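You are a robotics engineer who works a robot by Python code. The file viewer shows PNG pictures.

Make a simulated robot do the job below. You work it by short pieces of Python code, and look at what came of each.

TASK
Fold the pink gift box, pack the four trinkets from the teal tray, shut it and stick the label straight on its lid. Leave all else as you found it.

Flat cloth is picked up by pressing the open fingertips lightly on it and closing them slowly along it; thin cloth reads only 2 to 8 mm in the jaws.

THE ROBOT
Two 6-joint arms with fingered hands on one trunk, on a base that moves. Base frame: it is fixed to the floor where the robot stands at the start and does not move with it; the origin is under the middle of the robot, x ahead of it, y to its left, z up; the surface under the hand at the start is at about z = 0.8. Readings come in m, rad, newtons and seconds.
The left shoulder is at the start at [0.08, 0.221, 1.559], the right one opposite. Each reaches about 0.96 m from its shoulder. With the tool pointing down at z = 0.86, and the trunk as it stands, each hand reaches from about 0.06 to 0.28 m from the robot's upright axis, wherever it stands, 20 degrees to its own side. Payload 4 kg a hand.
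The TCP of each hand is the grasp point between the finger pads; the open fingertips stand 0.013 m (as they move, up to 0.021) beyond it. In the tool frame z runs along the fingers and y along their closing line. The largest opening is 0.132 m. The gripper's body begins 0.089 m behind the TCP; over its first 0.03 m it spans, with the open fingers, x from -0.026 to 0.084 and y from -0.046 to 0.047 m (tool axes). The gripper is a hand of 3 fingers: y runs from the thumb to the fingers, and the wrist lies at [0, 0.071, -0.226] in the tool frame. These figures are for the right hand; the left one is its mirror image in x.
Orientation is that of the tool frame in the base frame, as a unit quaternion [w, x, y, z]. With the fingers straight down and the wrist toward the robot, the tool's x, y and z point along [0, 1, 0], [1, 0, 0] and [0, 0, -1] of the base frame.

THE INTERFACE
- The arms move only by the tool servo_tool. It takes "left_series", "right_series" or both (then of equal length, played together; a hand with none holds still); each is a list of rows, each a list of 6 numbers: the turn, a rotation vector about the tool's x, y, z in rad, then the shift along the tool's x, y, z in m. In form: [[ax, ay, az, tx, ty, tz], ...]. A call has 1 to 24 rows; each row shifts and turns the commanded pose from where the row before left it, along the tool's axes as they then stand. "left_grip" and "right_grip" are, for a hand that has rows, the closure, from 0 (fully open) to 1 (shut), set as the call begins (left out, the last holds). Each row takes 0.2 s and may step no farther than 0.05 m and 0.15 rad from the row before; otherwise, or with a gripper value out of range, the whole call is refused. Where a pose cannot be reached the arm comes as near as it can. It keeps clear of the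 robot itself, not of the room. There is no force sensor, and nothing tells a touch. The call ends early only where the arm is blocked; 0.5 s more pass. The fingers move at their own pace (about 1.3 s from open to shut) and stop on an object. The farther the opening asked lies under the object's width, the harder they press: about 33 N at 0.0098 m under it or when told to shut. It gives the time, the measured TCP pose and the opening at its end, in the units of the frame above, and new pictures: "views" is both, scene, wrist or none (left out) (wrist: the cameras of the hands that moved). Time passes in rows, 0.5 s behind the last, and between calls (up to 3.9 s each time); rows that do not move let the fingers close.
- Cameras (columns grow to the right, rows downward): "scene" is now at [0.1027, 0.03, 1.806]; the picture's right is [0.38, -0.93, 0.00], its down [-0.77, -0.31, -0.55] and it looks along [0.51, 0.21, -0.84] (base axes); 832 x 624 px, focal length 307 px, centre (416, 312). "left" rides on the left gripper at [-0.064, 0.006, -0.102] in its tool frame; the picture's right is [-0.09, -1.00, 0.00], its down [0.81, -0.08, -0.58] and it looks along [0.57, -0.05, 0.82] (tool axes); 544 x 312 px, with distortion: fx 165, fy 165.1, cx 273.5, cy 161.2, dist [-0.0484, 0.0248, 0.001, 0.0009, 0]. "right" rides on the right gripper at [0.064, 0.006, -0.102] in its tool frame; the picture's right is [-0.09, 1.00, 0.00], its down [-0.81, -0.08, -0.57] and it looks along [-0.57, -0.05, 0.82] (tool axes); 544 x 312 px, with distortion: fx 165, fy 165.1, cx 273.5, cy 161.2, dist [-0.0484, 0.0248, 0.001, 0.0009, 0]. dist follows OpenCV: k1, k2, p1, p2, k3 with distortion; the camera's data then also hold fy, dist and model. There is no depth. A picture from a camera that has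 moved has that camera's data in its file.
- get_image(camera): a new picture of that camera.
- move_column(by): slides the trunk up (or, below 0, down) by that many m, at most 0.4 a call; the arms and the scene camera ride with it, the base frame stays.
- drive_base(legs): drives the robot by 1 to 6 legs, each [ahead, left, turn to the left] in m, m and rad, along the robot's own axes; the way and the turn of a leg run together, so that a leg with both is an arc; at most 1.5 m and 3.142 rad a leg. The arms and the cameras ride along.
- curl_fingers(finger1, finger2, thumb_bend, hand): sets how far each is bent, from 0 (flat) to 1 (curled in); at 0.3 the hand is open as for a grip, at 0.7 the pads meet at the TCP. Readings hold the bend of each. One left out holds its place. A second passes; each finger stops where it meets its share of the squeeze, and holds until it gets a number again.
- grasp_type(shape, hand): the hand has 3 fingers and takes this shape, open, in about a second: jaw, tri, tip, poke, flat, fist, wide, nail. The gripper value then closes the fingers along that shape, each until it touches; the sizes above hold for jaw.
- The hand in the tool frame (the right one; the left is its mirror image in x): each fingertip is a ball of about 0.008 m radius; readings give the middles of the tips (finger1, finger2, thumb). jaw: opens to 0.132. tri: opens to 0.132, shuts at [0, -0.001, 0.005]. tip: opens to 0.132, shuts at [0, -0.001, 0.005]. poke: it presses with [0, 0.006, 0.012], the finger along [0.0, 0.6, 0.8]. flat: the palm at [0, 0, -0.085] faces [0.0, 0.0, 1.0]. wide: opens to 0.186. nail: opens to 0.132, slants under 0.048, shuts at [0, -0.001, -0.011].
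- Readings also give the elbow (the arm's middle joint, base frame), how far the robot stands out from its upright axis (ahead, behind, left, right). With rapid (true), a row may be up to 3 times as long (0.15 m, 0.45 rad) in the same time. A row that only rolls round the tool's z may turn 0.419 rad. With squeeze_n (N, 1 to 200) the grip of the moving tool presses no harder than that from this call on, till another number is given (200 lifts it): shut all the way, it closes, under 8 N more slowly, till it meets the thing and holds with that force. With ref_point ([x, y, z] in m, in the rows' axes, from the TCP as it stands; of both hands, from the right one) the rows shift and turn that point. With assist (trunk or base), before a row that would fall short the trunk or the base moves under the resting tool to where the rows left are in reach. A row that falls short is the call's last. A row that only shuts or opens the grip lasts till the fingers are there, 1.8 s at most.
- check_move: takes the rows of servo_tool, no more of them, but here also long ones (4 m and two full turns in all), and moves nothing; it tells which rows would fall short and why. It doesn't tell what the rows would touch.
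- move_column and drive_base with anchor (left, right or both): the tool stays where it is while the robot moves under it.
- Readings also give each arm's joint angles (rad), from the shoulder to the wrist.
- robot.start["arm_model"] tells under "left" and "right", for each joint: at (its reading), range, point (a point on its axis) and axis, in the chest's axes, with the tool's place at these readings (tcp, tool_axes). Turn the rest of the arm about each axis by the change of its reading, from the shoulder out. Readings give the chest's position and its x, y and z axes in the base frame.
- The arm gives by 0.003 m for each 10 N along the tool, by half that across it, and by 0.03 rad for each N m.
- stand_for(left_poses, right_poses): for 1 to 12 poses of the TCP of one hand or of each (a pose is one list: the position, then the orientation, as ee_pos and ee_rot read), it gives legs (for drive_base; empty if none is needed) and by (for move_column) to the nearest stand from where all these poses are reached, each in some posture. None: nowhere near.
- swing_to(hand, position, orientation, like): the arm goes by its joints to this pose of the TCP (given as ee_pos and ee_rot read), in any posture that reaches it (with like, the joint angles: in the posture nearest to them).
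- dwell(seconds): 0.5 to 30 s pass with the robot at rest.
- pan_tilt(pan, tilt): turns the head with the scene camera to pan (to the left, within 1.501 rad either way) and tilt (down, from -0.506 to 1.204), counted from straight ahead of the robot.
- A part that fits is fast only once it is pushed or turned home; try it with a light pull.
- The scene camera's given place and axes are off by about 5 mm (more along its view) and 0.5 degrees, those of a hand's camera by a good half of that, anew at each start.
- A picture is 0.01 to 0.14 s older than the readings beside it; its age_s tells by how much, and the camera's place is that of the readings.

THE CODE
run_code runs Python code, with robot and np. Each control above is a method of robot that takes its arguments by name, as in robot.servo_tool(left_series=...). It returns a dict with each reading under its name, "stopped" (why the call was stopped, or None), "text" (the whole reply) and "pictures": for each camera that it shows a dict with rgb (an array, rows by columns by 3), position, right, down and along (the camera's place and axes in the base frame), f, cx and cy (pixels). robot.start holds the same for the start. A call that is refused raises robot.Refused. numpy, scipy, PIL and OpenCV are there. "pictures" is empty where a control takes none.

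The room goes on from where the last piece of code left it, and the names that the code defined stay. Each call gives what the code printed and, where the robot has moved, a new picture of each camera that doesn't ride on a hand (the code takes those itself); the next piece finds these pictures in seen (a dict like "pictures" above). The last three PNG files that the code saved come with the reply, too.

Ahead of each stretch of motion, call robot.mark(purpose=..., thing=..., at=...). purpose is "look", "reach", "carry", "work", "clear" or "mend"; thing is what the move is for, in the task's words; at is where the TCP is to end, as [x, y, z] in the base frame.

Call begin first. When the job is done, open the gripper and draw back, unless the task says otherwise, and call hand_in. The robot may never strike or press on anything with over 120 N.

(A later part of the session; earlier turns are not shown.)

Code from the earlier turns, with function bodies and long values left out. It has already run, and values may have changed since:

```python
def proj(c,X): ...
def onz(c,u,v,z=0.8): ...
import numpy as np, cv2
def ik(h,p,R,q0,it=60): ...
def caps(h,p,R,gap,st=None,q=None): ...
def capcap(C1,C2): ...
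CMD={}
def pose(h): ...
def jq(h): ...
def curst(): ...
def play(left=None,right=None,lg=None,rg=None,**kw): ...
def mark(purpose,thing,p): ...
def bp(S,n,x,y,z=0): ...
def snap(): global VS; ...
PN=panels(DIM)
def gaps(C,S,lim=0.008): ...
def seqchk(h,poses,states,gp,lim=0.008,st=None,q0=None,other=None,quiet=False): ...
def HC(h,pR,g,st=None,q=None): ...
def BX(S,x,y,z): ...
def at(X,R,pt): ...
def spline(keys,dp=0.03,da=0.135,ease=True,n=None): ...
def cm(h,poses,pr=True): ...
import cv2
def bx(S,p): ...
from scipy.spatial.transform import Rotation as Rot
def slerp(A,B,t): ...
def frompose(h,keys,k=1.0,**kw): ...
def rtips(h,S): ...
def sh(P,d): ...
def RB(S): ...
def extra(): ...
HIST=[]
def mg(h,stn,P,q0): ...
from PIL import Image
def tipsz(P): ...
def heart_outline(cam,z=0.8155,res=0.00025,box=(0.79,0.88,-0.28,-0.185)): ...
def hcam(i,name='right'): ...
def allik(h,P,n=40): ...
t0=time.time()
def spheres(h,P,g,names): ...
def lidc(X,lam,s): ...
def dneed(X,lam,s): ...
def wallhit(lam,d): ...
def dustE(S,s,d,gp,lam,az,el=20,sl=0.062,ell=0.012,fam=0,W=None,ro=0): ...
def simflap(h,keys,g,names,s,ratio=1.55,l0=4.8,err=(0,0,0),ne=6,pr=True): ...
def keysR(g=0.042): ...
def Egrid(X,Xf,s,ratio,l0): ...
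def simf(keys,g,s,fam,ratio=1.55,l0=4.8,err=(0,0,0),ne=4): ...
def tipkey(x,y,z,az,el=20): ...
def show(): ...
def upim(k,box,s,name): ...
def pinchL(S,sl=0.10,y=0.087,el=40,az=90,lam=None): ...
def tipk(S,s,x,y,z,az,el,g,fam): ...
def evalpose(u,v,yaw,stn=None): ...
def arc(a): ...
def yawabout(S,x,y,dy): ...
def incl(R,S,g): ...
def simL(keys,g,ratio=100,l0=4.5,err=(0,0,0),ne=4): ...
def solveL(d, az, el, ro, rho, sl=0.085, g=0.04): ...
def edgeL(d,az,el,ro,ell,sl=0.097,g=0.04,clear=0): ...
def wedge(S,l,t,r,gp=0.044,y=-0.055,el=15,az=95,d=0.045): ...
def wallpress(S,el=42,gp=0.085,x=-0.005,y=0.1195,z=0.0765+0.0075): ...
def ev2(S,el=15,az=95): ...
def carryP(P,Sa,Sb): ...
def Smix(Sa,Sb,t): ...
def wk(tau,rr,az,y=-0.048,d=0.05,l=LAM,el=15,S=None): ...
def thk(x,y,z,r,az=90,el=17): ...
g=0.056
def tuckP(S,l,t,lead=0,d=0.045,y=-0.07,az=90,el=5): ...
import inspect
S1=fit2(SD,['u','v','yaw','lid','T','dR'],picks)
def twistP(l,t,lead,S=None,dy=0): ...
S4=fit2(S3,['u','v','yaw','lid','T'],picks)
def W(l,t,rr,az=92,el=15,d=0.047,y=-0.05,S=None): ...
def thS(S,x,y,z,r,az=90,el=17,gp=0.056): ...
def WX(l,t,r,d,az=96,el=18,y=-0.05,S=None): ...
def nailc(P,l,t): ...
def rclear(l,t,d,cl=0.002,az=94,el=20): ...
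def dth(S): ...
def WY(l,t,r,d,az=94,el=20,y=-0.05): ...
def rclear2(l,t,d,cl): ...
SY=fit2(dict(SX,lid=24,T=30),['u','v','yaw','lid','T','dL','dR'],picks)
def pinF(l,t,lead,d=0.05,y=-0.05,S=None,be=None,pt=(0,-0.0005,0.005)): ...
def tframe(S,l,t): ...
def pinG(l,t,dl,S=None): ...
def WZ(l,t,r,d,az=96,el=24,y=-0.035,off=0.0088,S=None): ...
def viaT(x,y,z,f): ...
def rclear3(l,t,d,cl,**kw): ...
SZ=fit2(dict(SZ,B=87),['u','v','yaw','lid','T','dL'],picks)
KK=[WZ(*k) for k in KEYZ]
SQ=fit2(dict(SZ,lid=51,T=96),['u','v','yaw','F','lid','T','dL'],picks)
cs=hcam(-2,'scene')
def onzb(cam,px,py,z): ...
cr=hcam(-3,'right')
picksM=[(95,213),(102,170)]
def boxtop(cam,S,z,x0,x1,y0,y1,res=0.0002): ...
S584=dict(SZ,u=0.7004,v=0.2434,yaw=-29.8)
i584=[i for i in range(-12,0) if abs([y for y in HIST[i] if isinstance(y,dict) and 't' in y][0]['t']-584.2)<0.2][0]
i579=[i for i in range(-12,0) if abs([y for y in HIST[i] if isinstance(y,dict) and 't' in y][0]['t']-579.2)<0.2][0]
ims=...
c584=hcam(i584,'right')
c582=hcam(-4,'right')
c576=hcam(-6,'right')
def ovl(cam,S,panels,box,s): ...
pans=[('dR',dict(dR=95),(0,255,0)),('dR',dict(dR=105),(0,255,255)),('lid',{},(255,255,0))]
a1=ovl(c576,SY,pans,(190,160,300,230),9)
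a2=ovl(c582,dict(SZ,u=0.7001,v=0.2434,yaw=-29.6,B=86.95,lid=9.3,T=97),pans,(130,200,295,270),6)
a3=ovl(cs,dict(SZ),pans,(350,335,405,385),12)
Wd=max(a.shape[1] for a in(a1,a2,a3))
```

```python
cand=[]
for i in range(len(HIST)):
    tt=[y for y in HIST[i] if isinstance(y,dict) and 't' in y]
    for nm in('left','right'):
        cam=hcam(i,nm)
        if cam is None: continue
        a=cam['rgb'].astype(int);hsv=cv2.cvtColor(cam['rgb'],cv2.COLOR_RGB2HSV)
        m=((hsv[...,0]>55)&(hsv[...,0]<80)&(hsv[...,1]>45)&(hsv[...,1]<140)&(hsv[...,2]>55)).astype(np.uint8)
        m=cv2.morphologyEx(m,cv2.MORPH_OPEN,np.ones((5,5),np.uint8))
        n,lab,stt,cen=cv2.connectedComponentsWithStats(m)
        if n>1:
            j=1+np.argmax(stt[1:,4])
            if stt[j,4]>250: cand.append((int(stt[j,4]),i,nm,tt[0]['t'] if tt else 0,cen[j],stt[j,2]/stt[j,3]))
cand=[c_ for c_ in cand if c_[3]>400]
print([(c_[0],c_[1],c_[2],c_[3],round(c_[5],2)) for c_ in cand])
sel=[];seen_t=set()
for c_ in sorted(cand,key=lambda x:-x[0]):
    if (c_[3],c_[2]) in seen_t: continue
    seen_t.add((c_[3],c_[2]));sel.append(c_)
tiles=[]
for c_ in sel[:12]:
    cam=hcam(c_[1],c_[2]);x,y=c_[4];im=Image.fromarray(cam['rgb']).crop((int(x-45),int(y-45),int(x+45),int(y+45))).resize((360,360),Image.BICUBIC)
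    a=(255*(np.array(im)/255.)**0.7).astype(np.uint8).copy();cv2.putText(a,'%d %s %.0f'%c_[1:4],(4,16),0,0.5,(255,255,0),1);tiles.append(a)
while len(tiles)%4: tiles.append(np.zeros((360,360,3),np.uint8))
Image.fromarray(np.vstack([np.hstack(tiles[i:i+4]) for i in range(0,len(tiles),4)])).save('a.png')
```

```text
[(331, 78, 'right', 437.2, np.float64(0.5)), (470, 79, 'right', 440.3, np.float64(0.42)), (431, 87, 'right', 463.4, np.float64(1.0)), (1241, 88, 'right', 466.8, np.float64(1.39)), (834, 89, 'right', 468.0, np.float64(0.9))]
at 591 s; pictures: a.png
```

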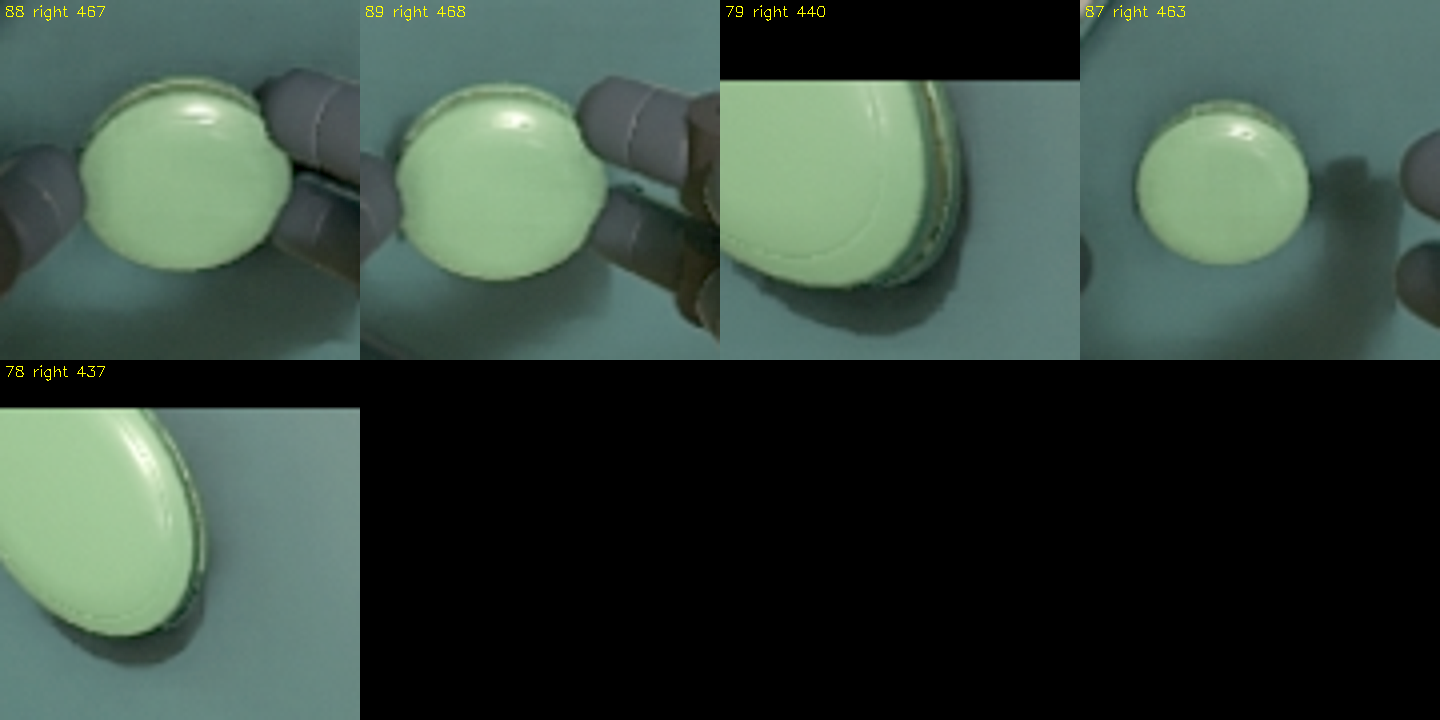

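```python
def ht(i): 
    tt=[y for y in HIST[i] if isinstance(y,dict) and 't' in y];return tt[0]['t'] if tt else 0
i550=[i for i in range(len(HIST)) if abs(ht(i)-550.4)<0.1][0];i561=[i for i in range(len(HIST)) if abs(ht(i)-561.5)<0.1][0]
def macpts(cx,cy,H,R=0.02,rho=0.005,z0=0.0012):
    ph=np.linspace(0,2*np.pi,40);out=[]
    for a in np.linspace(0,np.pi/2,5):
        r=R-rho+rho*np.cos(a)
        for z in (z0+H-rho+rho*np.sin(a),z0+rho-rho*np.sin(a)): out.append(np.stack([cx+r*np.cos(ph),cy+r*np.sin(ph),np.full_like(ph,z)],1))
    return np.concatenate(out)
tiles=[]
for i,nm,S_,c0 in[(i550,'left',dict(S1,u=0.7156,v=0.2455,yaw=-28.9),(222,32)),(i561,'right',S4,(104,247)),(i584,'right',S584,(95,213))]:
    cam=hcam(i,nm);s=7;box=(c0[0]-35,c0[1]-32,c0[0]+35,c0[1]+32)
    im=np.array(Image.fromarray(cam['rgb']).crop(box).resize((70*s,64*s),Image.BICUBIC));im=(255*(im/255.)**0.65).astype(np.uint8).copy()
    row=[im.copy()]
    for H in(0.012,0.020):
        a=im.copy();Pw=macpts(-0.004,-0.077,H)@RB(S_).T+np.array([S_['u'],S_['v'],S_['z']]);Q=proj(cam,Pw)
        hull=cv2.convexHull(Q.astype(np.float32))[:,0];cen=(hull.max(0)+hull.min(0))/2
        Qs=(hull-cen+np.array(c0)-np.array(box[:2])+0.5)*s
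        cv2.polylines(a,[np.round(Qs).astype(np.int32)],True,(255,255,0),1,cv2.LINE_AA);row.append(a);print(i,H,np.round(cen,1))
    tiles.append(np.hstack(row))
Image.fromarray(np.vstack(tiles)).save('a.png')
```

```text
145 0.012 [221.5  29.6]
145 0.02 [221.4  32.5]
153 0.012 [100.6 248.5]
153 0.02 [102.1 247.4]
-3 0.012 [ 88.1 213.8]
-3 0.02 [ 90.5 213.5]
at 591 s; pictures: a.png
```

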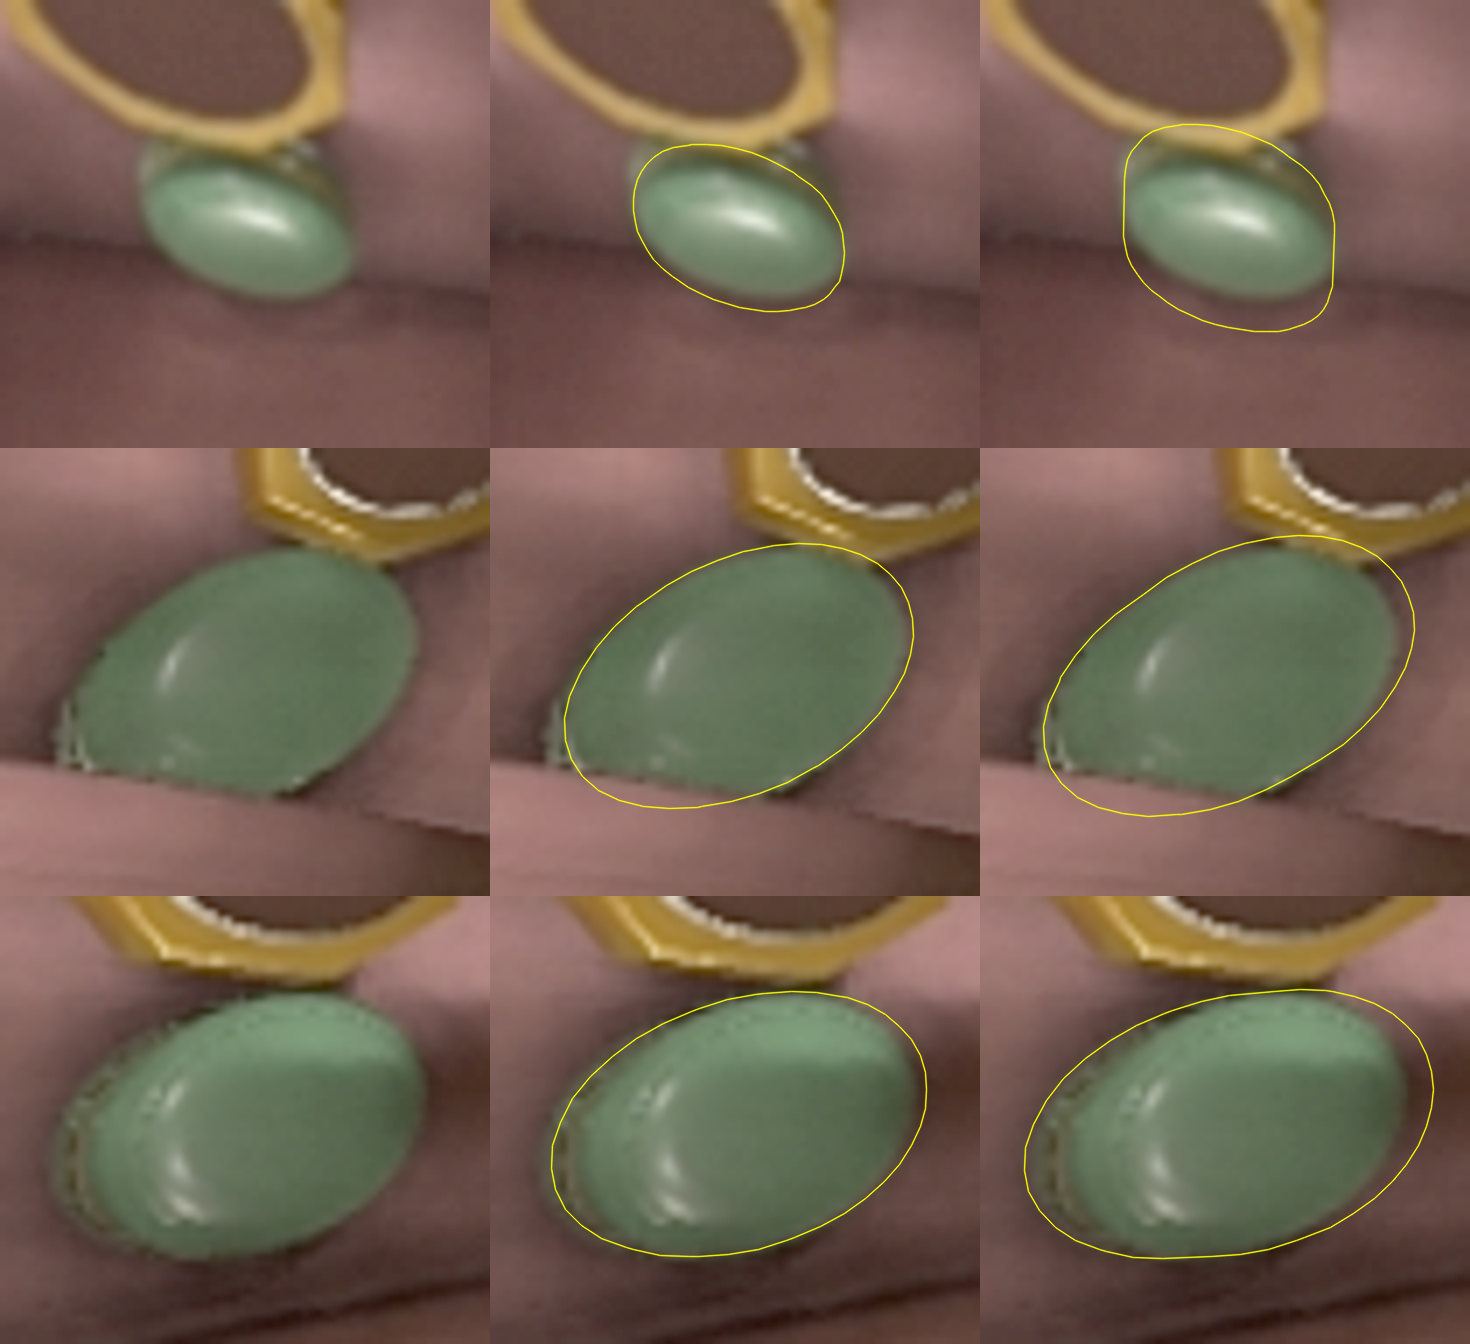

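```python
def zoomc(cam,box,s,gam=0.65):
    im=Image.fromarray(cam['rgb']).crop(box);im=im.resize((im.width*s,im.height*s),Image.BICUBIC)
    a=(255*(np.array(im)/255.)**gam).astype(np.uint8).copy()
    for x in range((box[0]+9)//10*10,box[2],10): cv2.line(a,(int((x-box[0]+0.5)*s),0),(int((x-box[0]+0.5)*s),8),(255,255,0),1);cv2.putText(a,str(x),(int((x-box[0]+0.5)*s)-12,20),0,0.35,(255,255,0),1)
    for y in range((box[1]+9)//10*10,box[3],10): cv2.line(a,(0,int((y-box[1]+0.5)*s)),(8,int((y-box[1]+0.5)*s)),(255,255,0),1);cv2.putText(a,str(y),(10,int((y-box[1]+0.5)*s)+4),0,0.35,(255,255,0),1)
    return a
a1=zoomc(c584,(75,55,175,155),8);a2=zoomc(hcam(i561,'right'),(105,125,205,225),8)
Image.fromarray(np.hstack([a1,a2])).save('a.png')
print([k for k in c584.keys()])
for cam,S_ in((c584,S584),(hcam(i561,'right'),S4)):
    for k in ('position','p','pos'):
        if k in cam: print(k,np.round(bx(S_,cam[k]),3))
```

```text
['position', 'right', 'down', 'along', 'f', 'cx', 'cy', 'fy', 'dist', 'model', 'age_s', 'rgb']
position [-0.135 -0.079  0.256]
position [-0.054 -0.171  0.292]
at 591 s; pictures: a.png
```

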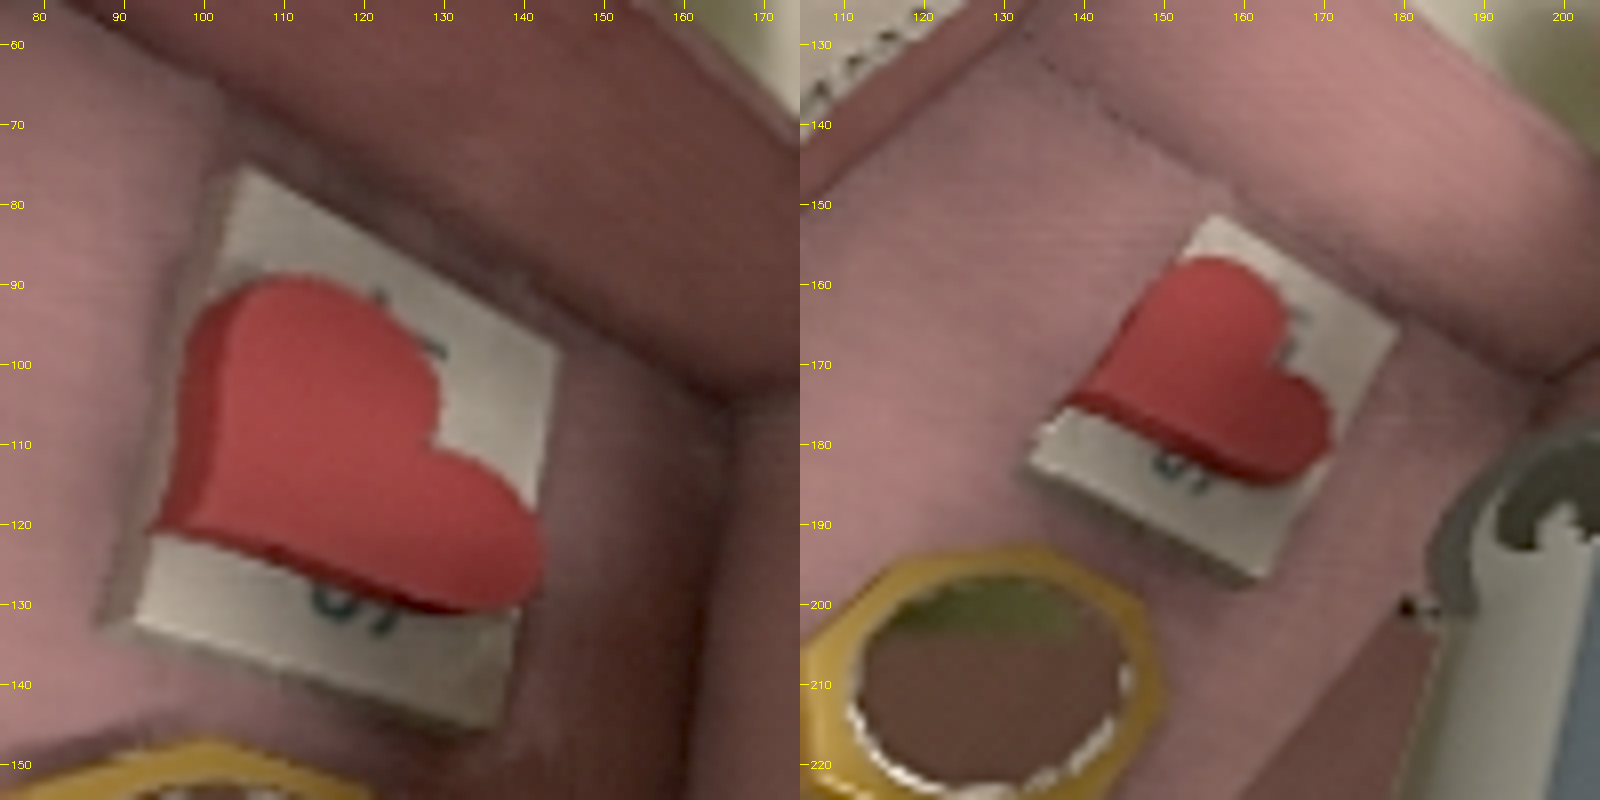

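```python
c561=hcam(i561,'right')
def onzS(cam,S,px,py,z): return bx(S,onz(cam,px,py,0.8015+z))
for cam,S_,bot,top,tl,tl2,wall in((c584,S584,(86.3,133),(91,132.3),(104.5,75),(144.7,98),[(110,69),(150,94.5)]),(c561,S4,(131,184),(133,182),(156,151),(179.5,165.5),[(145,139),(185,165)])):
    b=onzS(cam,S_,*bot,0.0012)
    hs=np.arange(0.004,0.025,0.0005);er=[np.linalg.norm((onzS(cam,S_,*top,h)-b)[:2]) for h in hs];h=hs[np.argmin(er)]
    print('bottom',np.round(b,4),'top z',h,round(min(er),4),'left corners',np.round(onzS(cam,S_,*tl,h),4),np.round(onzS(cam,S_,*tl2,h),4),'wall foot',[np.round(onzS(cam,S_,*w,0.0012),4) for w in wall])
```

```text
bottom [-0.0214  0.0147  0.0012] top z 0.008500000000000004 0.0004 left corners [-0.0215  0.095   0.0085] [0.0296 0.0959 0.0085] wall foot [array([-0.0143,  0.1135,  0.0012]), array([0.0418, 0.113 , 0.0012])]
bottom [-0.0226  0.0151  0.0012] top z 0.008000000000000004 0.0003 left corners [-0.0245  0.0952  0.008 ] [0.0266 0.0969 0.008 ] wall foot [array([-0.0514,  0.112 ,  0.0012]), array([0.0383, 0.1134, 0.0012])]
at 591 s; pictures: none, as the robot has not moved
```

```python
import time
C_=HC('right',pose('right'),0.186)
for k,v in C_.items():
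    p,R=pose('right');print(k,[np.round(R.T@(np.array(x)-p),3).tolist() if np.ndim(x) else x for x in v])
t0=time.time()
for _ in range(20): gaps(C_,SQ,0.03)
print((time.time()-t0)/20)
t0=time.time()
for _ in range(20): mg('right',curst(),WZ(40,60,0,0.05),jq('right'))
print((time.time()-t0)/20)
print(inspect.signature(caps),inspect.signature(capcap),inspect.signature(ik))
print(list(PN.keys()))
```

```text
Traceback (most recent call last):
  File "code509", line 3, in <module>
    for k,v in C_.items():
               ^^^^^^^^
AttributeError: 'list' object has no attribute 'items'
at 591 s; pictures: none, as the robot has not moved
```

```python
p,R=pose('right')
for v in C_:
    print([np.round(R.T@(np.array(x)-p),3).tolist() if np.ndim(x) else x for x in v])
t0=time.time()
for _ in range(20): gaps(C_,SQ,0.03)
print((time.time()-t0)/20)
t0=time.time()
for _ in range(20): mg('right',curst(),WZ(40,60,0,0.05),jq('right'))
print((time.time()-t0)/20)
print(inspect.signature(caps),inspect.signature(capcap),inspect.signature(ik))
print(list(PN.keys()))
```

```text
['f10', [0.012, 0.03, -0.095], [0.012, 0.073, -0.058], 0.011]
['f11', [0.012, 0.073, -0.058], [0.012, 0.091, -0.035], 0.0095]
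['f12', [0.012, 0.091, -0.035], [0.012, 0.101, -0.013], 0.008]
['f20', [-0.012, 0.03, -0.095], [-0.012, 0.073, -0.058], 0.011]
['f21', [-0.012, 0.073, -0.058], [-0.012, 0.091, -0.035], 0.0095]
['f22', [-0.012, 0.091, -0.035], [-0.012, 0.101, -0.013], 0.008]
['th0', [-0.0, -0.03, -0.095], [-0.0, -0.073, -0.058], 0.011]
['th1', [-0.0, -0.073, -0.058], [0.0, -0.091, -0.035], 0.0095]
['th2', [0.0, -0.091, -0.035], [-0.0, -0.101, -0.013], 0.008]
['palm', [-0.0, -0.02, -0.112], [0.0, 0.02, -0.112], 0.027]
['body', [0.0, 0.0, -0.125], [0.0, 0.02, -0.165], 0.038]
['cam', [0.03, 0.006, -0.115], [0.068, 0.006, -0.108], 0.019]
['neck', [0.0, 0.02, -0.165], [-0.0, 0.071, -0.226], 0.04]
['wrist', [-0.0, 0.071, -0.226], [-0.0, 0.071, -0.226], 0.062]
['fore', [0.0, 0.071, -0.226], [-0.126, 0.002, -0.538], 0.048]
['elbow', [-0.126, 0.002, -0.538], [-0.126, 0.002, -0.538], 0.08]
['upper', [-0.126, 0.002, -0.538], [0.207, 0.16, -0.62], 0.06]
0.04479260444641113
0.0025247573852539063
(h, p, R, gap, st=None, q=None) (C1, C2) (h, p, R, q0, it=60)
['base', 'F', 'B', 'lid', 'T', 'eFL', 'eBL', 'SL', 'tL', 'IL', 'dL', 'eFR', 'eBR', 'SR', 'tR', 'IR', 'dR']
at 591 s; pictures: none, as the robot has not moved
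```

```python
from scipy.spatial import cKDTree
from matplotlib.path import Path as MPath
```

```text
Traceback (most recent call last):
  File "code511", line 2, in <module>
    from matplotlib.path import Path as MPath
ModuleNotFoundError: No module named 'matplotlib'
at 591 s; pictures: none, as the robot has not moved
```

```python
from scipy.spatial import cKDTree
def cloud(S,names=None,step=0.003):
    out=[];lab=[]
    for n in (names or ['base','F','B','lid','T','SL','tL','IL','dL','SR','tR','IR','dR']):
        V=np.array(PN[n][3],float);lo,hi=V.min(0),V.max(0)
        X,Y=np.meshgrid(np.linspace(lo[0],hi[0],int((hi[0]-lo[0])/step)+2),np.linspace(lo[1],hi[1],int((hi[1]-lo[1])/step)+2));Pn=np.stack([X.ravel(),Y.ravel()],1)
        ct=(V*1e5).astype(np.float32);keep=np.array([cv2.pointPolygonTest(ct,(float(x*1e5),float(y*1e5)),True)>=-1 for x,y in Pn]);Pn=Pn[keep]
        Pn=np.concatenate([Pn]+[V[i]+(V[(i+1)%len(V)]-V[i])*np.linspace(0,1,40)[:,None] for i in range(len(V))])
        o=np.array(bp(S,n,0,0));ex=np.array(bp(S,n,1,0))-o;ey=np.array(bp(S,n,0,1))-o
        out.append(o+Pn[:,:1]*ex+Pn[:,1:]*ey);lab+=[n]*len(Pn)
    return np.concatenate(out),lab
def disc(S,x,y,R,z):
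    g_=np.array([(x+r*np.cos(a),y+r*np.sin(a),z) for r in np.arange(0,R+1e-6,R/6) for a in np.linspace(0,6.28,30)]);return g_@RB(S).T+np.array([S['u'],S['v'],S['z']])
SR_=dict(SQ,lid=27,T=46,dR=103,dL=101)
Pc,Lc=cloud(SR_)
for nm,ar in(('mirror',disc(SQ,-0.006,-0.027,0.026,0.012)),('heart',disc(SQ,-0.002,0.052,0.028,0.02))):
    Pc=np.concatenate([Pc,ar]);Lc+=[nm]*len(ar)
TREE=cKDTree(Pc);TM=cKDTree(disc(SQ,-0.004,-0.077,0.018,0.018))
def toolcaps(h,gp):
    P=(np.zeros(3),np.eye(3));C=caps(h,P[0],P[1],gp)
    pts=[];rad=[];nm=[]
    for n,a,b,r in C:
        if n in('fore','elbow','upper'): continue
        k=max(2,int(np.linalg.norm(np.array(b)-np.array(a))/0.005)+1)
        pts.append(np.linspace(a,b,k));rad+=[r]*k;nm+=[n]*k
    return np.concatenate(pts),np.array(rad),np.array(nm)
TC={(h,gp):toolcaps(h,gp) for h in('left','right') for gp in(0.0,0.056,0.1,0.14,0.186)}
def tipof(h,gp,dg):
    pts,rad,nm=TC[(h,gp)];return pts[nm==dg][-1]
def clear(h,gp,P,dg=None,tree=None,full=False):
    pts,rad,nm=TC[(h,gp)];W_=pts@P[1].T+P[0];d,i=(tree or TREE).query(W_);d=d-rad-0.0012
    if dg: d=np.where(nm==dg,d+0.006,d)
    dm=TM.query(W_)[0]-rad;d=np.minimum(d,np.where(nm==dg,1,dm))
    j=np.argmin(d);return (d[j],nm[j],Lc[i[j]]) if full else d[j]
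PUSH=[(-0.034,-0.090,0.013),(-0.012,-0.092,0.013),(0.002,-0.085,0.013)]
rng=np.random.default_rng(0);res=[]
Rs=Rot.random(14000,random_state=1).as_matrix();Rs=Rs[Rs[:,2,2]<-0.25]
t0=time.time()
for h in('right','left'):
    for gp in(0.056,0.14,0.186):
        for dg in('th2','f12','f22'):
            tp=tipof(h,gp,dg)
            for R in Rs:
                P=at(BX(SQ,*PUSH[2]),R,tp)
                if P[0][2]<0.815: continue
                c2=clear(h,gp,P,dg)
                if c2<0.002: continue
                c0=min(c2,clear(h,gp,at(BX(SQ,*PUSH[0]),R,tp),dg),clear(h,gp,at(BX(SQ,*PUSH[1]),R,tp),dg))
                if c0<0.002: continue
                m,q_=mg(h,curst(),P,jq(h))
                if m>0.05: res.append((h,gp,dg,c0,m,R,q_))
print(time.time()-t0,len(res))
for h in('right','left'):
    rr=[x for x in res if x[0]==h];cur=pose(h)[1]
    for x in sorted(rr,key=lambda x:-min(x[3],0.008)+0.00003*np.degrees(Rot.from_matrix(x[5]@cur.T).magnitude()))[:10]:
        Rb=RB(SQ).T@x[5];print(h,x[1],x[2],'clr %.1f m %.2f turn %.0f'%(x[3]*1e3,x[4],np.degrees(Rot.from_matrix(x[5]@cur.T).magnitude())),'z',np.round(Rb[:,2],2),'y',np.round(Rb[:,1],2),np.round(x[6],2))
```

```text
72.04623675346375 46
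right 0.14 th2 clr 11.3 m 0.14 turn 159 z [-0.07 -0.09 -0.99] y [-0.96  0.26  0.05] [-1.07  0.37  1.25 -0.62 -1.87 -1.44]
right 0.14 th2 clr 11.3 m 0.11 turn 164 z [-0.07 -0.26 -0.96] y [-0.97  0.22  0.01] [-1.07  0.49  1.04 -0.64 -1.9  -1.52]
right 0.14 th2 clr 9.3 m 0.21 turn 164 z [-0.06 -0.05 -1.  ] y [-0.99  0.15  0.05] [-1.09  0.29  1.37 -0.64 -1.8  -1.51]
right 0.14 th2 clr 11.3 m 0.11 turn 165 z [-0.07 -0.28 -0.96] y [-0.98  0.2   0.01] [-1.07  0.49  1.02 -0.64 -1.9  -1.55]
right 0.14 th2 clr 11.3 m 0.17 turn 166 z [-0.04 -0.14 -0.99] y [-0.99  0.16  0.02] [-1.09  0.36  1.26 -0.66 -1.84 -1.53]
right 0.14 th2 clr 11.2 m 0.13 turn 170 z [-0.08 -0.33 -0.94] y [-0.99  0.1   0.05] [-1.07  0.47  1.06 -0.63 -1.88 -1.68]
right 0.14 th2 clr 11.3 m 0.17 turn 172 z [-0.06 -0.26 -0.96] y [-1.    0.04  0.05] [-1.09  0.39  1.21 -0.66 -1.84 -1.7 ]
right 0.14 th2 clr 8.3 m 0.18 turn 177 z [ 0.01 -0.31 -0.95] y [-1.   -0.02  0.  ] [-1.11  0.41  1.15 -0.71 -1.83 -1.74]
right 0.14 th2 clr 6.9 m 0.10 turn 146 z [ 0.08  0.09 -0.99] y [-0.84  0.54 -0.02] [-1.1   0.37  1.22 -0.67 -1.9  -1.03]
right 0.186 th2 clr 5.8 m 0.23 turn 155 z [-0.21  0.07 -0.98] y [-0.96  0.2   0.22] [-1.06  0.26  1.45 -0.48 -1.77 -1.43]
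left 0.14 th2 clr 9.7 m 0.57 turn 34 z [-0.07 -0.26 -0.96] y [-0.97  0.22  0.01] [ 0.15 -0.31  1.99  0.69 -1.42  2.33]
left 0.14 th2 clr 11.3 m 0.45 turn 34 z [-0.06 -0.26 -0.96] y [-1.    0.04  0.05] [ 0.08 -0.37  2.06  0.57 -1.29  2.56]
left 0.14 th2 clr 11.3 m 0.49 turn 41 z [-0.04 -0.14 -0.99] y [-0.99  0.16  0.02] [ 0.05 -0.39  2.07  0.55 -1.26  2.41]
left 0.14 th2 clr 11.3 m 0.50 turn 44 z [-0.07 -0.09 -0.99] y [-0.96  0.26  0.05] [ 0.04 -0.36  2.07  0.55 -1.33  2.33]
left 0.14 th2 clr 9.3 m 0.46 turn 46 z [-0.06 -0.05 -1.  ] y [-0.99  0.15  0.05] [-0.04 -0.42  2.11  0.43 -1.2   2.48]
left 0.14 th2 clr 7.4 m 0.58 turn 32 z [-0.07 -0.28 -0.96] y [-0.98  0.2   0.01] [ 0.16 -0.31  1.99  0.69 -1.43  2.36]
left 0.14 th2 clr 6.9 m 0.50 turn 60 z [ 0.08  0.09 -0.99] y [-0.84  0.54 -0.02] [ 0.08 -0.4   2.07  0.63 -1.3   1.87]
left 0.14 th2 clr 5.4 m 0.29 turn 32 z [ 0.02 -0.34 -0.94] y [-0.99 -0.14  0.03] [ 0.09 -0.42  2.07  0.59 -1.18  2.71]
left 0.186 th2 clr 5.8 m 0.44 turn 53 z [-0.21  0.07 -0.98] y [-0.96  0.2   0.22] [-0.12 -0.39  2.12  0.26 -1.33  2.51]
left 0.14 th2 clr 4.9 m 0.51 turn 30 z [-0.08 -0.33 -0.94] y [-0.99  0.1   0.05] [ 0.14 -0.32  2.    0.66 -1.4   2.5 ]
at 591 s; pictures: none, as the robot has not moved
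```

```python
def sim(path,m=np.array([-0.004,-0.077]),mi=np.array([-0.006,-0.027]),rb=0.009):
    m=m.copy();mi=mi.copy();Pp=np.concatenate([np.linspace(path[i][:2],path[i+1][:2],100) for i in range(len(path)-1)])
    for b in Pp:
        for _ in range(5):
            d=m-b;n=np.linalg.norm(d)
            if n<rb+0.0195: m+=d/n*(rb+0.0195-n)
            d=mi-m;n=np.linalg.norm(d)
            if n<0.0485: mi+=d/n*(0.0485-n)*0.5;m-=d/n*(0.0485-n)*0.5
    return np.round(m,4),np.round(mi,4)
PUSH=[(-0.036,-0.096,0.0135),(-0.012,-0.096,0.0135),(-0.002,-0.084,0.0135)]
for dy in(-0.004,0,0.004):
    for dx in(-0.004,0.004): print(dx,dy,sim([np.array(p)+[dx,dy,0] for p in PUSH]))
GP=0.14;tp=tipof('left',GP,'th2');print(tp)
def Rl(zx,zy,yaw):
    z=np.array([zx,zy,-np.sqrt(1-zx**2-zy**2)]);y=np.array([-np.cos(np.radians(yaw)),np.sin(np.radians(yaw)),0]);y-=z*(y@z);y/=np.linalg.norm(y)
    return RB(SQ)@np.stack([np.cross(y,z),y,z],1)
H2=thS(SQ,-0.012,-0.05,0.272,-4,96,24)
oR=HC('right',H2,g)
for zx,zy,yw in[(-0.05,-0.26,8),(-0.03,-0.22,10),(0.0,-0.26,10),(-0.05,-0.33,8),(0.03,-0.26,15)]:
    R=Rl(zx,zy,yw);o=[]
    for X in PUSH:
        P=at(BX(SQ,*X),R,tp);m,q_=mg('left',curst(),P,jq('left'));c_=clear('left',GP,P,'th2',full=True)
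        o.append((round(c_[0]*1e3,1),c_[1],c_[2],round(m,2)))
    print(zx,zy,yw,o,capcap(HC('left',P,GP,q=q_),oR))
```

```text
-0.004 -0.004 (array([ 0.0099, -0.0644]), array([-0.0076, -0.0191]))
0.004 -0.004 (array([ 0.0074, -0.06  ]), array([-0.0086, -0.0142]))
-0.004 0 (array([ 0.0144, -0.0641]), array([-0.0075, -0.0208]))
0.004 0 (array([ 0.0158, -0.0591]), array([-0.0089, -0.0173]))
-0.004 0.004 (array([ 0.018 , -0.0646]), array([-0.007, -0.023]))
0.004 0.004 (array([ 0.0215, -0.0592]), array([-0.0081, -0.0208]))
[ 0.     -0.078   0.0028]
-0.05 -0.26 8 [(np.float64(11.6), np.str_('th0'), 'F', 0.47), (np.float64(9.5), np.str_('cam'), 'F', 0.51), (np.float64(11.5), np.str_('cam'), 'F', 0.54)] (np.float64(0.068), 'wrist', 'th1')
-0.03 -0.22 10 [(np.float64(10.6), np.str_('th0'), 'F', 0.46), (np.float64(10.8), np.str_('th1'), 'IR', 0.5), (np.float64(11.9), np.str_('th2'), 'base', 0.53)] (np.float64(0.07), 'wrist', 'th1')
0.0 -0.26 10 [(np.float64(7.6), np.str_('th0'), 'F', 0.49), (np.float64(5.4), np.str_('cam'), 'F', 0.52), (np.float64(6.7), np.str_('cam'), 'F', 0.55)] (np.float64(0.081), 'wrist', 'th1')
-0.05 -0.33 8 [(np.float64(10.4), np.str_('th0'), 'F', 0.51), (np.float64(1.5), np.str_('cam'), 'F', 0.54), (np.float64(4.1), np.str_('cam'), 'F', 0.57)] (np.float64(0.077), 'wrist', 'th2')
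0.03 -0.26 15 [(np.float64(5.3), np.str_('th0'), 'F', 0.52), (np.float64(2.1), np.str_('cam'), 'F', 0.55), (np.float64(5.1), np.str_('cam'), 'F', 0.58)] (np.float64(0.092), 'wrist', 'th1')
at 591 s; pictures: none, as the robot has not moved
```

```python
RP=Rl(-0.05,-0.22,8)
TC[('left',0.085)]=toolcaps('left',0.085);tp85=tipof('left',0.085,'th2')
pL=(pose('left')[0],CMD['left'][1])
def viaL(x,y,z,f,tp_=tp85,S=None): return at(BX(S or SQ,x,y,z),slerp(pL[1],RP,f),tp_)
KL=[viaL(0.036,0.122,0.099,0.0),viaL(-0.01,0.125,0.106,0.12),viaL(-0.058,0.09,0.108,0.45),viaL(-0.066,0.02,0.102,0.85),viaL(-0.066,-0.03,0.092,1.0)]
AL,NL=frompose('left',KL,k=0.0,dp=0.032,da=0.14)
KR=[KK[3],KK[2],KK[1],H2]
AR,NR=frompose('right',KR,k=0.8,dp=0.028,da=0.14)
print(len(AL),len(AR))
print([(round(c_[0]*1e3),str(c_[1]),c_[2]) for c_ in [clear('left',0.085,P,full=True) for P in NL]])
seqchk('left',NL,SR_,0.085,lim=-1,other=oR)
NL2=spline([KL[-1],at(BX(SQ,-0.040,-0.062,0.055),RP,tp),at(BX(SQ,-0.039,-0.092,0.026),RP,tp),at(BX(SQ,*PUSH[0]),RP,tp)],dp=0.025)
print([(round(c_[0]*1e3),str(c_[1]),c_[2]) for c_ in [clear('left',GP,P,full=True) for P in [KL[-1]]+NL2]])
seqchk('left',NL2,SR_,GP,lim=0.004,other=oR)
cm('left',AL+NL2);cm('right',AR)
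```

```text
9 8
[(12, 'th2', 'dL'), (22, 'th2', 'dL'), (18, 'th2', 'dL'), (18, 'th1', 'dL'), (16, 'th0', 'dL'), (24, 'palm', 'T'), (22, 'palm', 'T'), (17, 'th2', 'F'), (15, 'th2', 'F')]
left 9 rows; ikerr 0.0000 margin [1.22 0.83 0.32 1.78 0.05 0.55] max step 0.19 other (np.float64(0.078), 'body', 'th2', 8) q end [ 0.37 -0.32  2.25  0.68 -1.67  2.36]
[(25, 'palm', 'T'), (30, 'body', 'T'), (32, 'th2', 'F'), (30, 'th1', 'F'), (21, 'th2', 'IR'), (9, 'th2', 'IR'), (6, 'th2', 'base')]
left 6 rows; ikerr 0.0000 margin [1.52 0.69 0.33 2.19 0.37 0.65] max step 0.07 other (np.float64(0.081), 'body', 'th2', 0) q end [ 0.17 -0.46  2.11  0.64 -1.33  2.34]
   CM: every row is in reach
   CM: every row is in reach
at 591 s; pictures: scene
```

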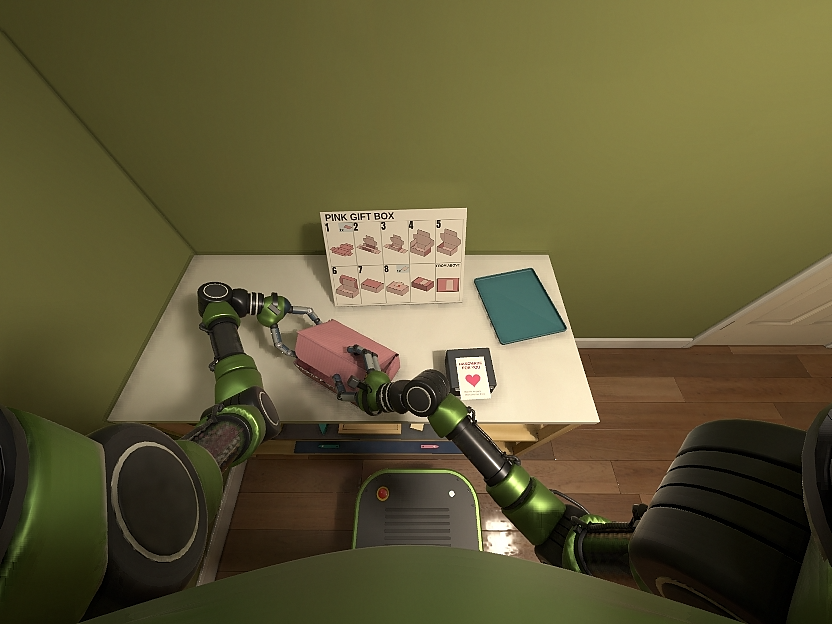

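```python
mark('mend','lid of the gift box (let it rise to move the macaron out of the dust flap\'s way)',NR[-1][0])
play(right=AR)
print(rtips('right',SQ),rtips('left',SQ))
extra()
snap()
Image.fromarray(VS['right']['rgb']).resize((1632,936),Image.BICUBIC).save('b.png')
upim('left',(150,30,420,312),3,'c.png')
upim('scene',(260,290,440,440),6,'a.png')
```

```text
left p [0.7555 0.3553 0.8873] err mm [ 2.  -0.5  7. ] deg [-0.4  0.4 -0.4] gap 0.085 q [ 0.54  0.4   1.16  1.08 -1.81  2.42]
right p [0.6913 0.1798 1.0747] err mm [-0.6 -2.5  1.5] deg [-0.3  0.3 -0.2] gap 0.0558 q [-0.43 -0.07  2.15  1.18 -1.46  0.92]
[array([ 0.0626, -0.0522,  0.2791]), array([ 0.0597, -0.0619,  0.2571]), array([-0.0112, -0.0498,  0.2741])] [array([-0.0565,  0.1345,  0.069 ]), array([-0.0601,  0.1191,  0.0874]), array([0.0437, 0.1195, 0.087 ])]
['t: 593.1'] None
at 593 s; pictures: scene, b.png, c.png, a.png
```

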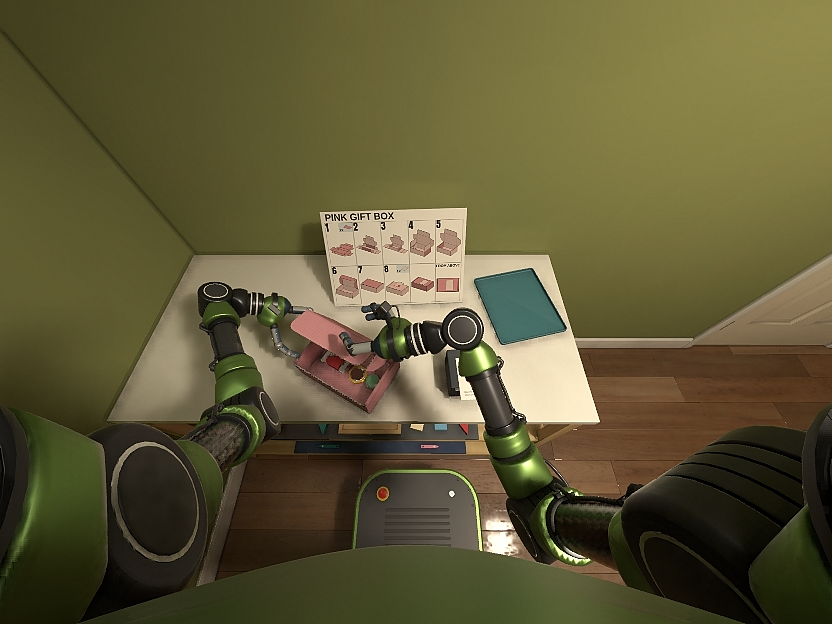

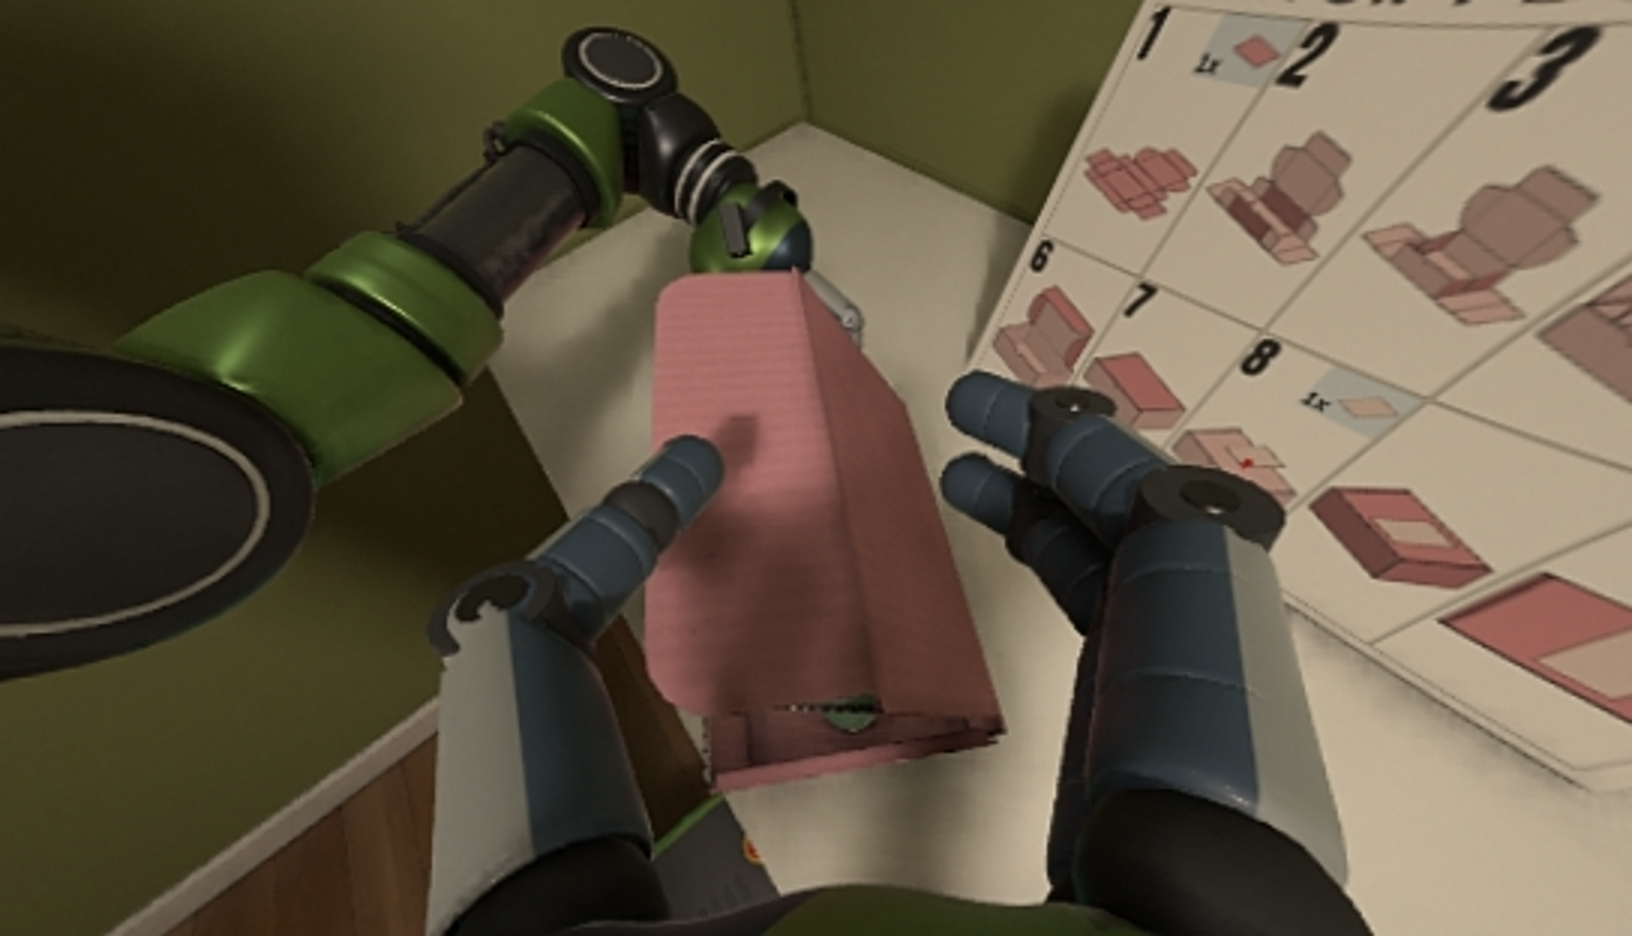

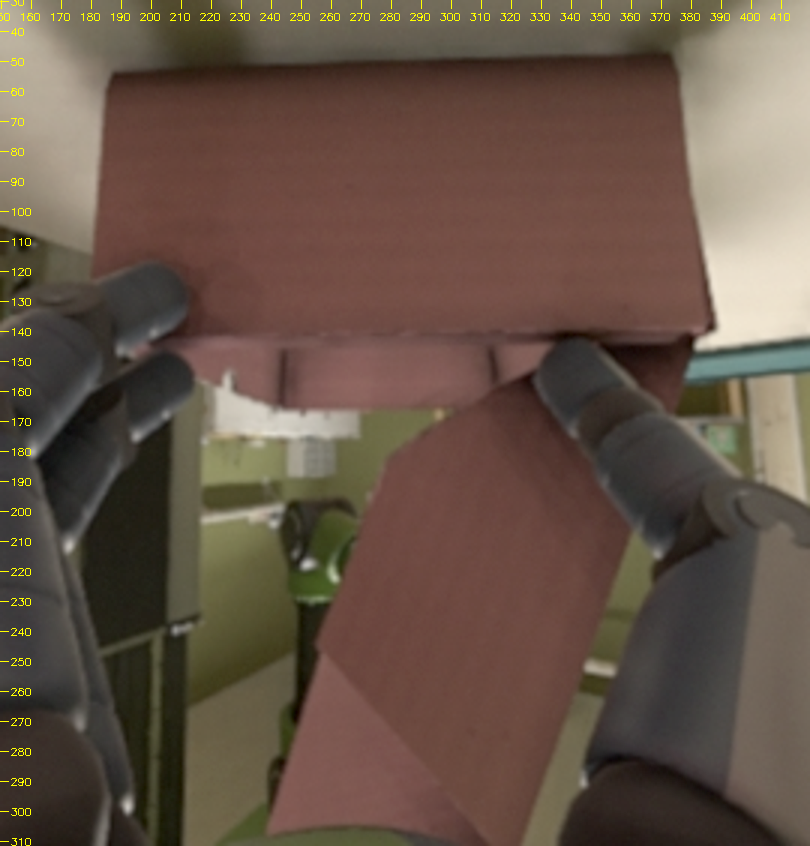

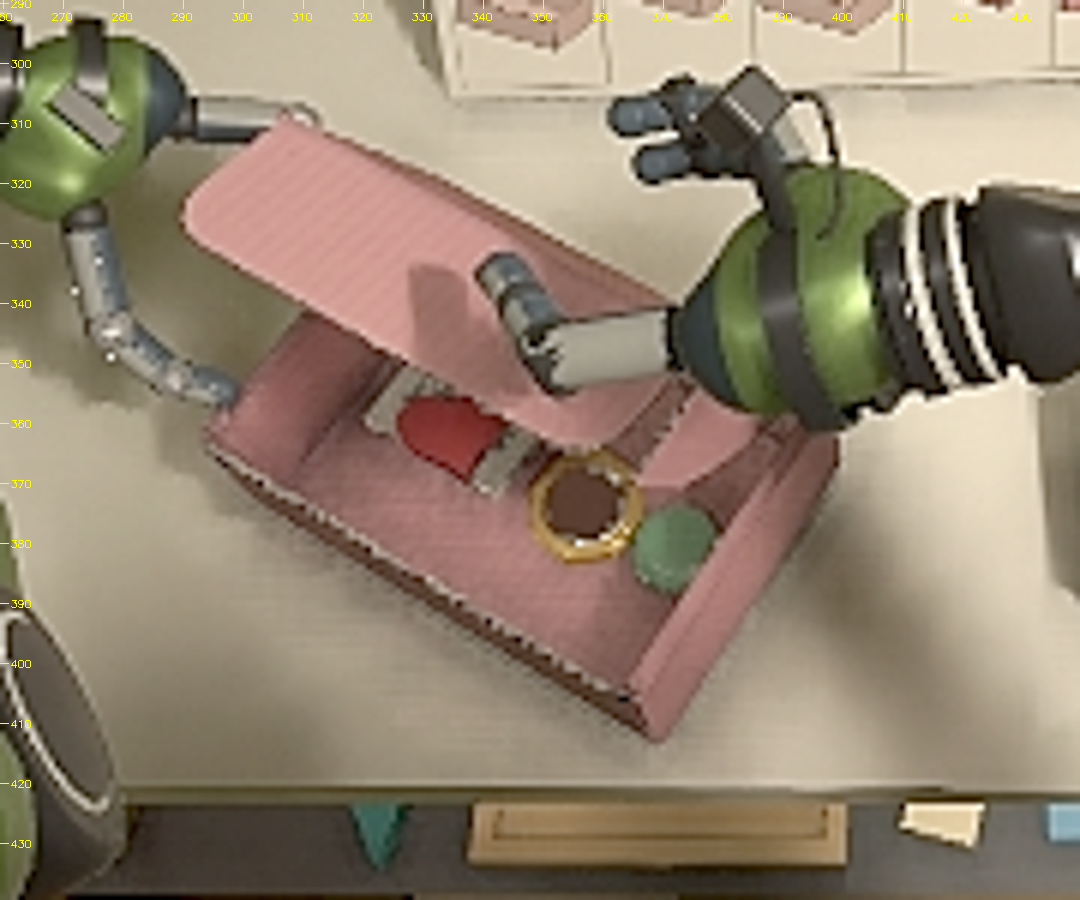

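```python
SR_=dict(SZ,lid=26,T=51,dR=103,dL=101,F=87)
def mktree(S):
    global Pc,Lc,TREE,TM
    Pc,Lc=cloud(S)
    for nm,ar in(('mirror',disc(S,-0.006,-0.027,0.026,0.012)),('heart',disc(S,-0.002,0.052,0.028,0.02))):
        Pc=np.concatenate([Pc,ar]);Lc+=[nm]*len(ar)
    TREE=cKDTree(Pc);TM=cKDTree(disc(S,-0.004,-0.077,0.018,0.018))
mktree(SR_)
pL=(pose('left')[0],CMD['left'][1]);RP=Rl(-0.05,-0.22,8)
KL=[viaL(0.036,0.122,0.099,0.0,S=SR_),viaL(-0.01,0.124,0.106,0.03,S=SR_),viaL(-0.056,0.085,0.110,0.25,S=SR_),viaL(-0.066,0.02,0.104,0.72,S=SR_),viaL(-0.066,-0.035,0.092,1.0,S=SR_)]
AL,NL=frompose('left',KL,k=0.0,dp=0.032,da=0.14)
e=CMD['left'][0]-pose('left')[0];AL=[sh(P,e*max(0,0.4-0.3*i)) for i,P in enumerate(NL)]
cl=[clear('left',0.085,P,full=True) for P in NL];print([(round(c_[0]*1e3),str(c_[1]),c_[2]) for c_ in cl])
seqchk('left',NL,SR_,0.085,lim=-1,other=HC('right',pose('right'),g))
if min(c_[0] for c_ in cl)>0.005 and cm('left',AL):
    mark('mend','macaron (move it out of the dust flap\'s way)',NL[-1][0])
    play(left=AL)
    print(rtips('left',SR_));extra();snap()
    Image.fromarray(VS['left']['rgb']).resize((1632,936),Image.BICUBIC).save('b.png')
    upim('scene',(260,290,440,440),6,'a.png')
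```

```text
[(12, 'th2', 'dL'), (22, 'th2', 'dL'), (18, 'th2', 'dL'), (18, 'th1', 'dL'), (16, 'th0', 'dL'), (26, 'palm', 'T'), (23, 'palm', 'T'), (17, 'th2', 'F'), (14, 'th2', 'F')]
left 9 rows; ikerr 0.0001 margin [1.2  0.82 0.31 1.78 0.03 0.54] max step 0.20 other (np.float64(0.077), 'body', 'th2', 8) q end [ 0.36 -0.33  2.25  0.68 -1.67  2.36]
   CM: every row is in reach
left p [0.5862 0.2784 0.9006] err mm [ 0.4 -0.  -0.2] deg [0.3 0.  0. ] gap 0.0846 q [ 0.35 -0.34  2.27  0.68 -1.66  2.36]
right p [0.692  0.1805 1.074 ] err mm [ 0.1 -1.8  0.8] deg [-0.3  0.3 -0.2] gap 0.0558 q [-0.43 -0.07  2.15  1.18 -1.46  0.92]
[array([-0.1639, -0.0091,  0.092 ]), array([-0.167 , -0.0321,  0.0977]), array([-0.0654, -0.0344,  0.0935])]
['t: 595.4'] None
at 595 s; pictures: scene, b.png, a.png
```

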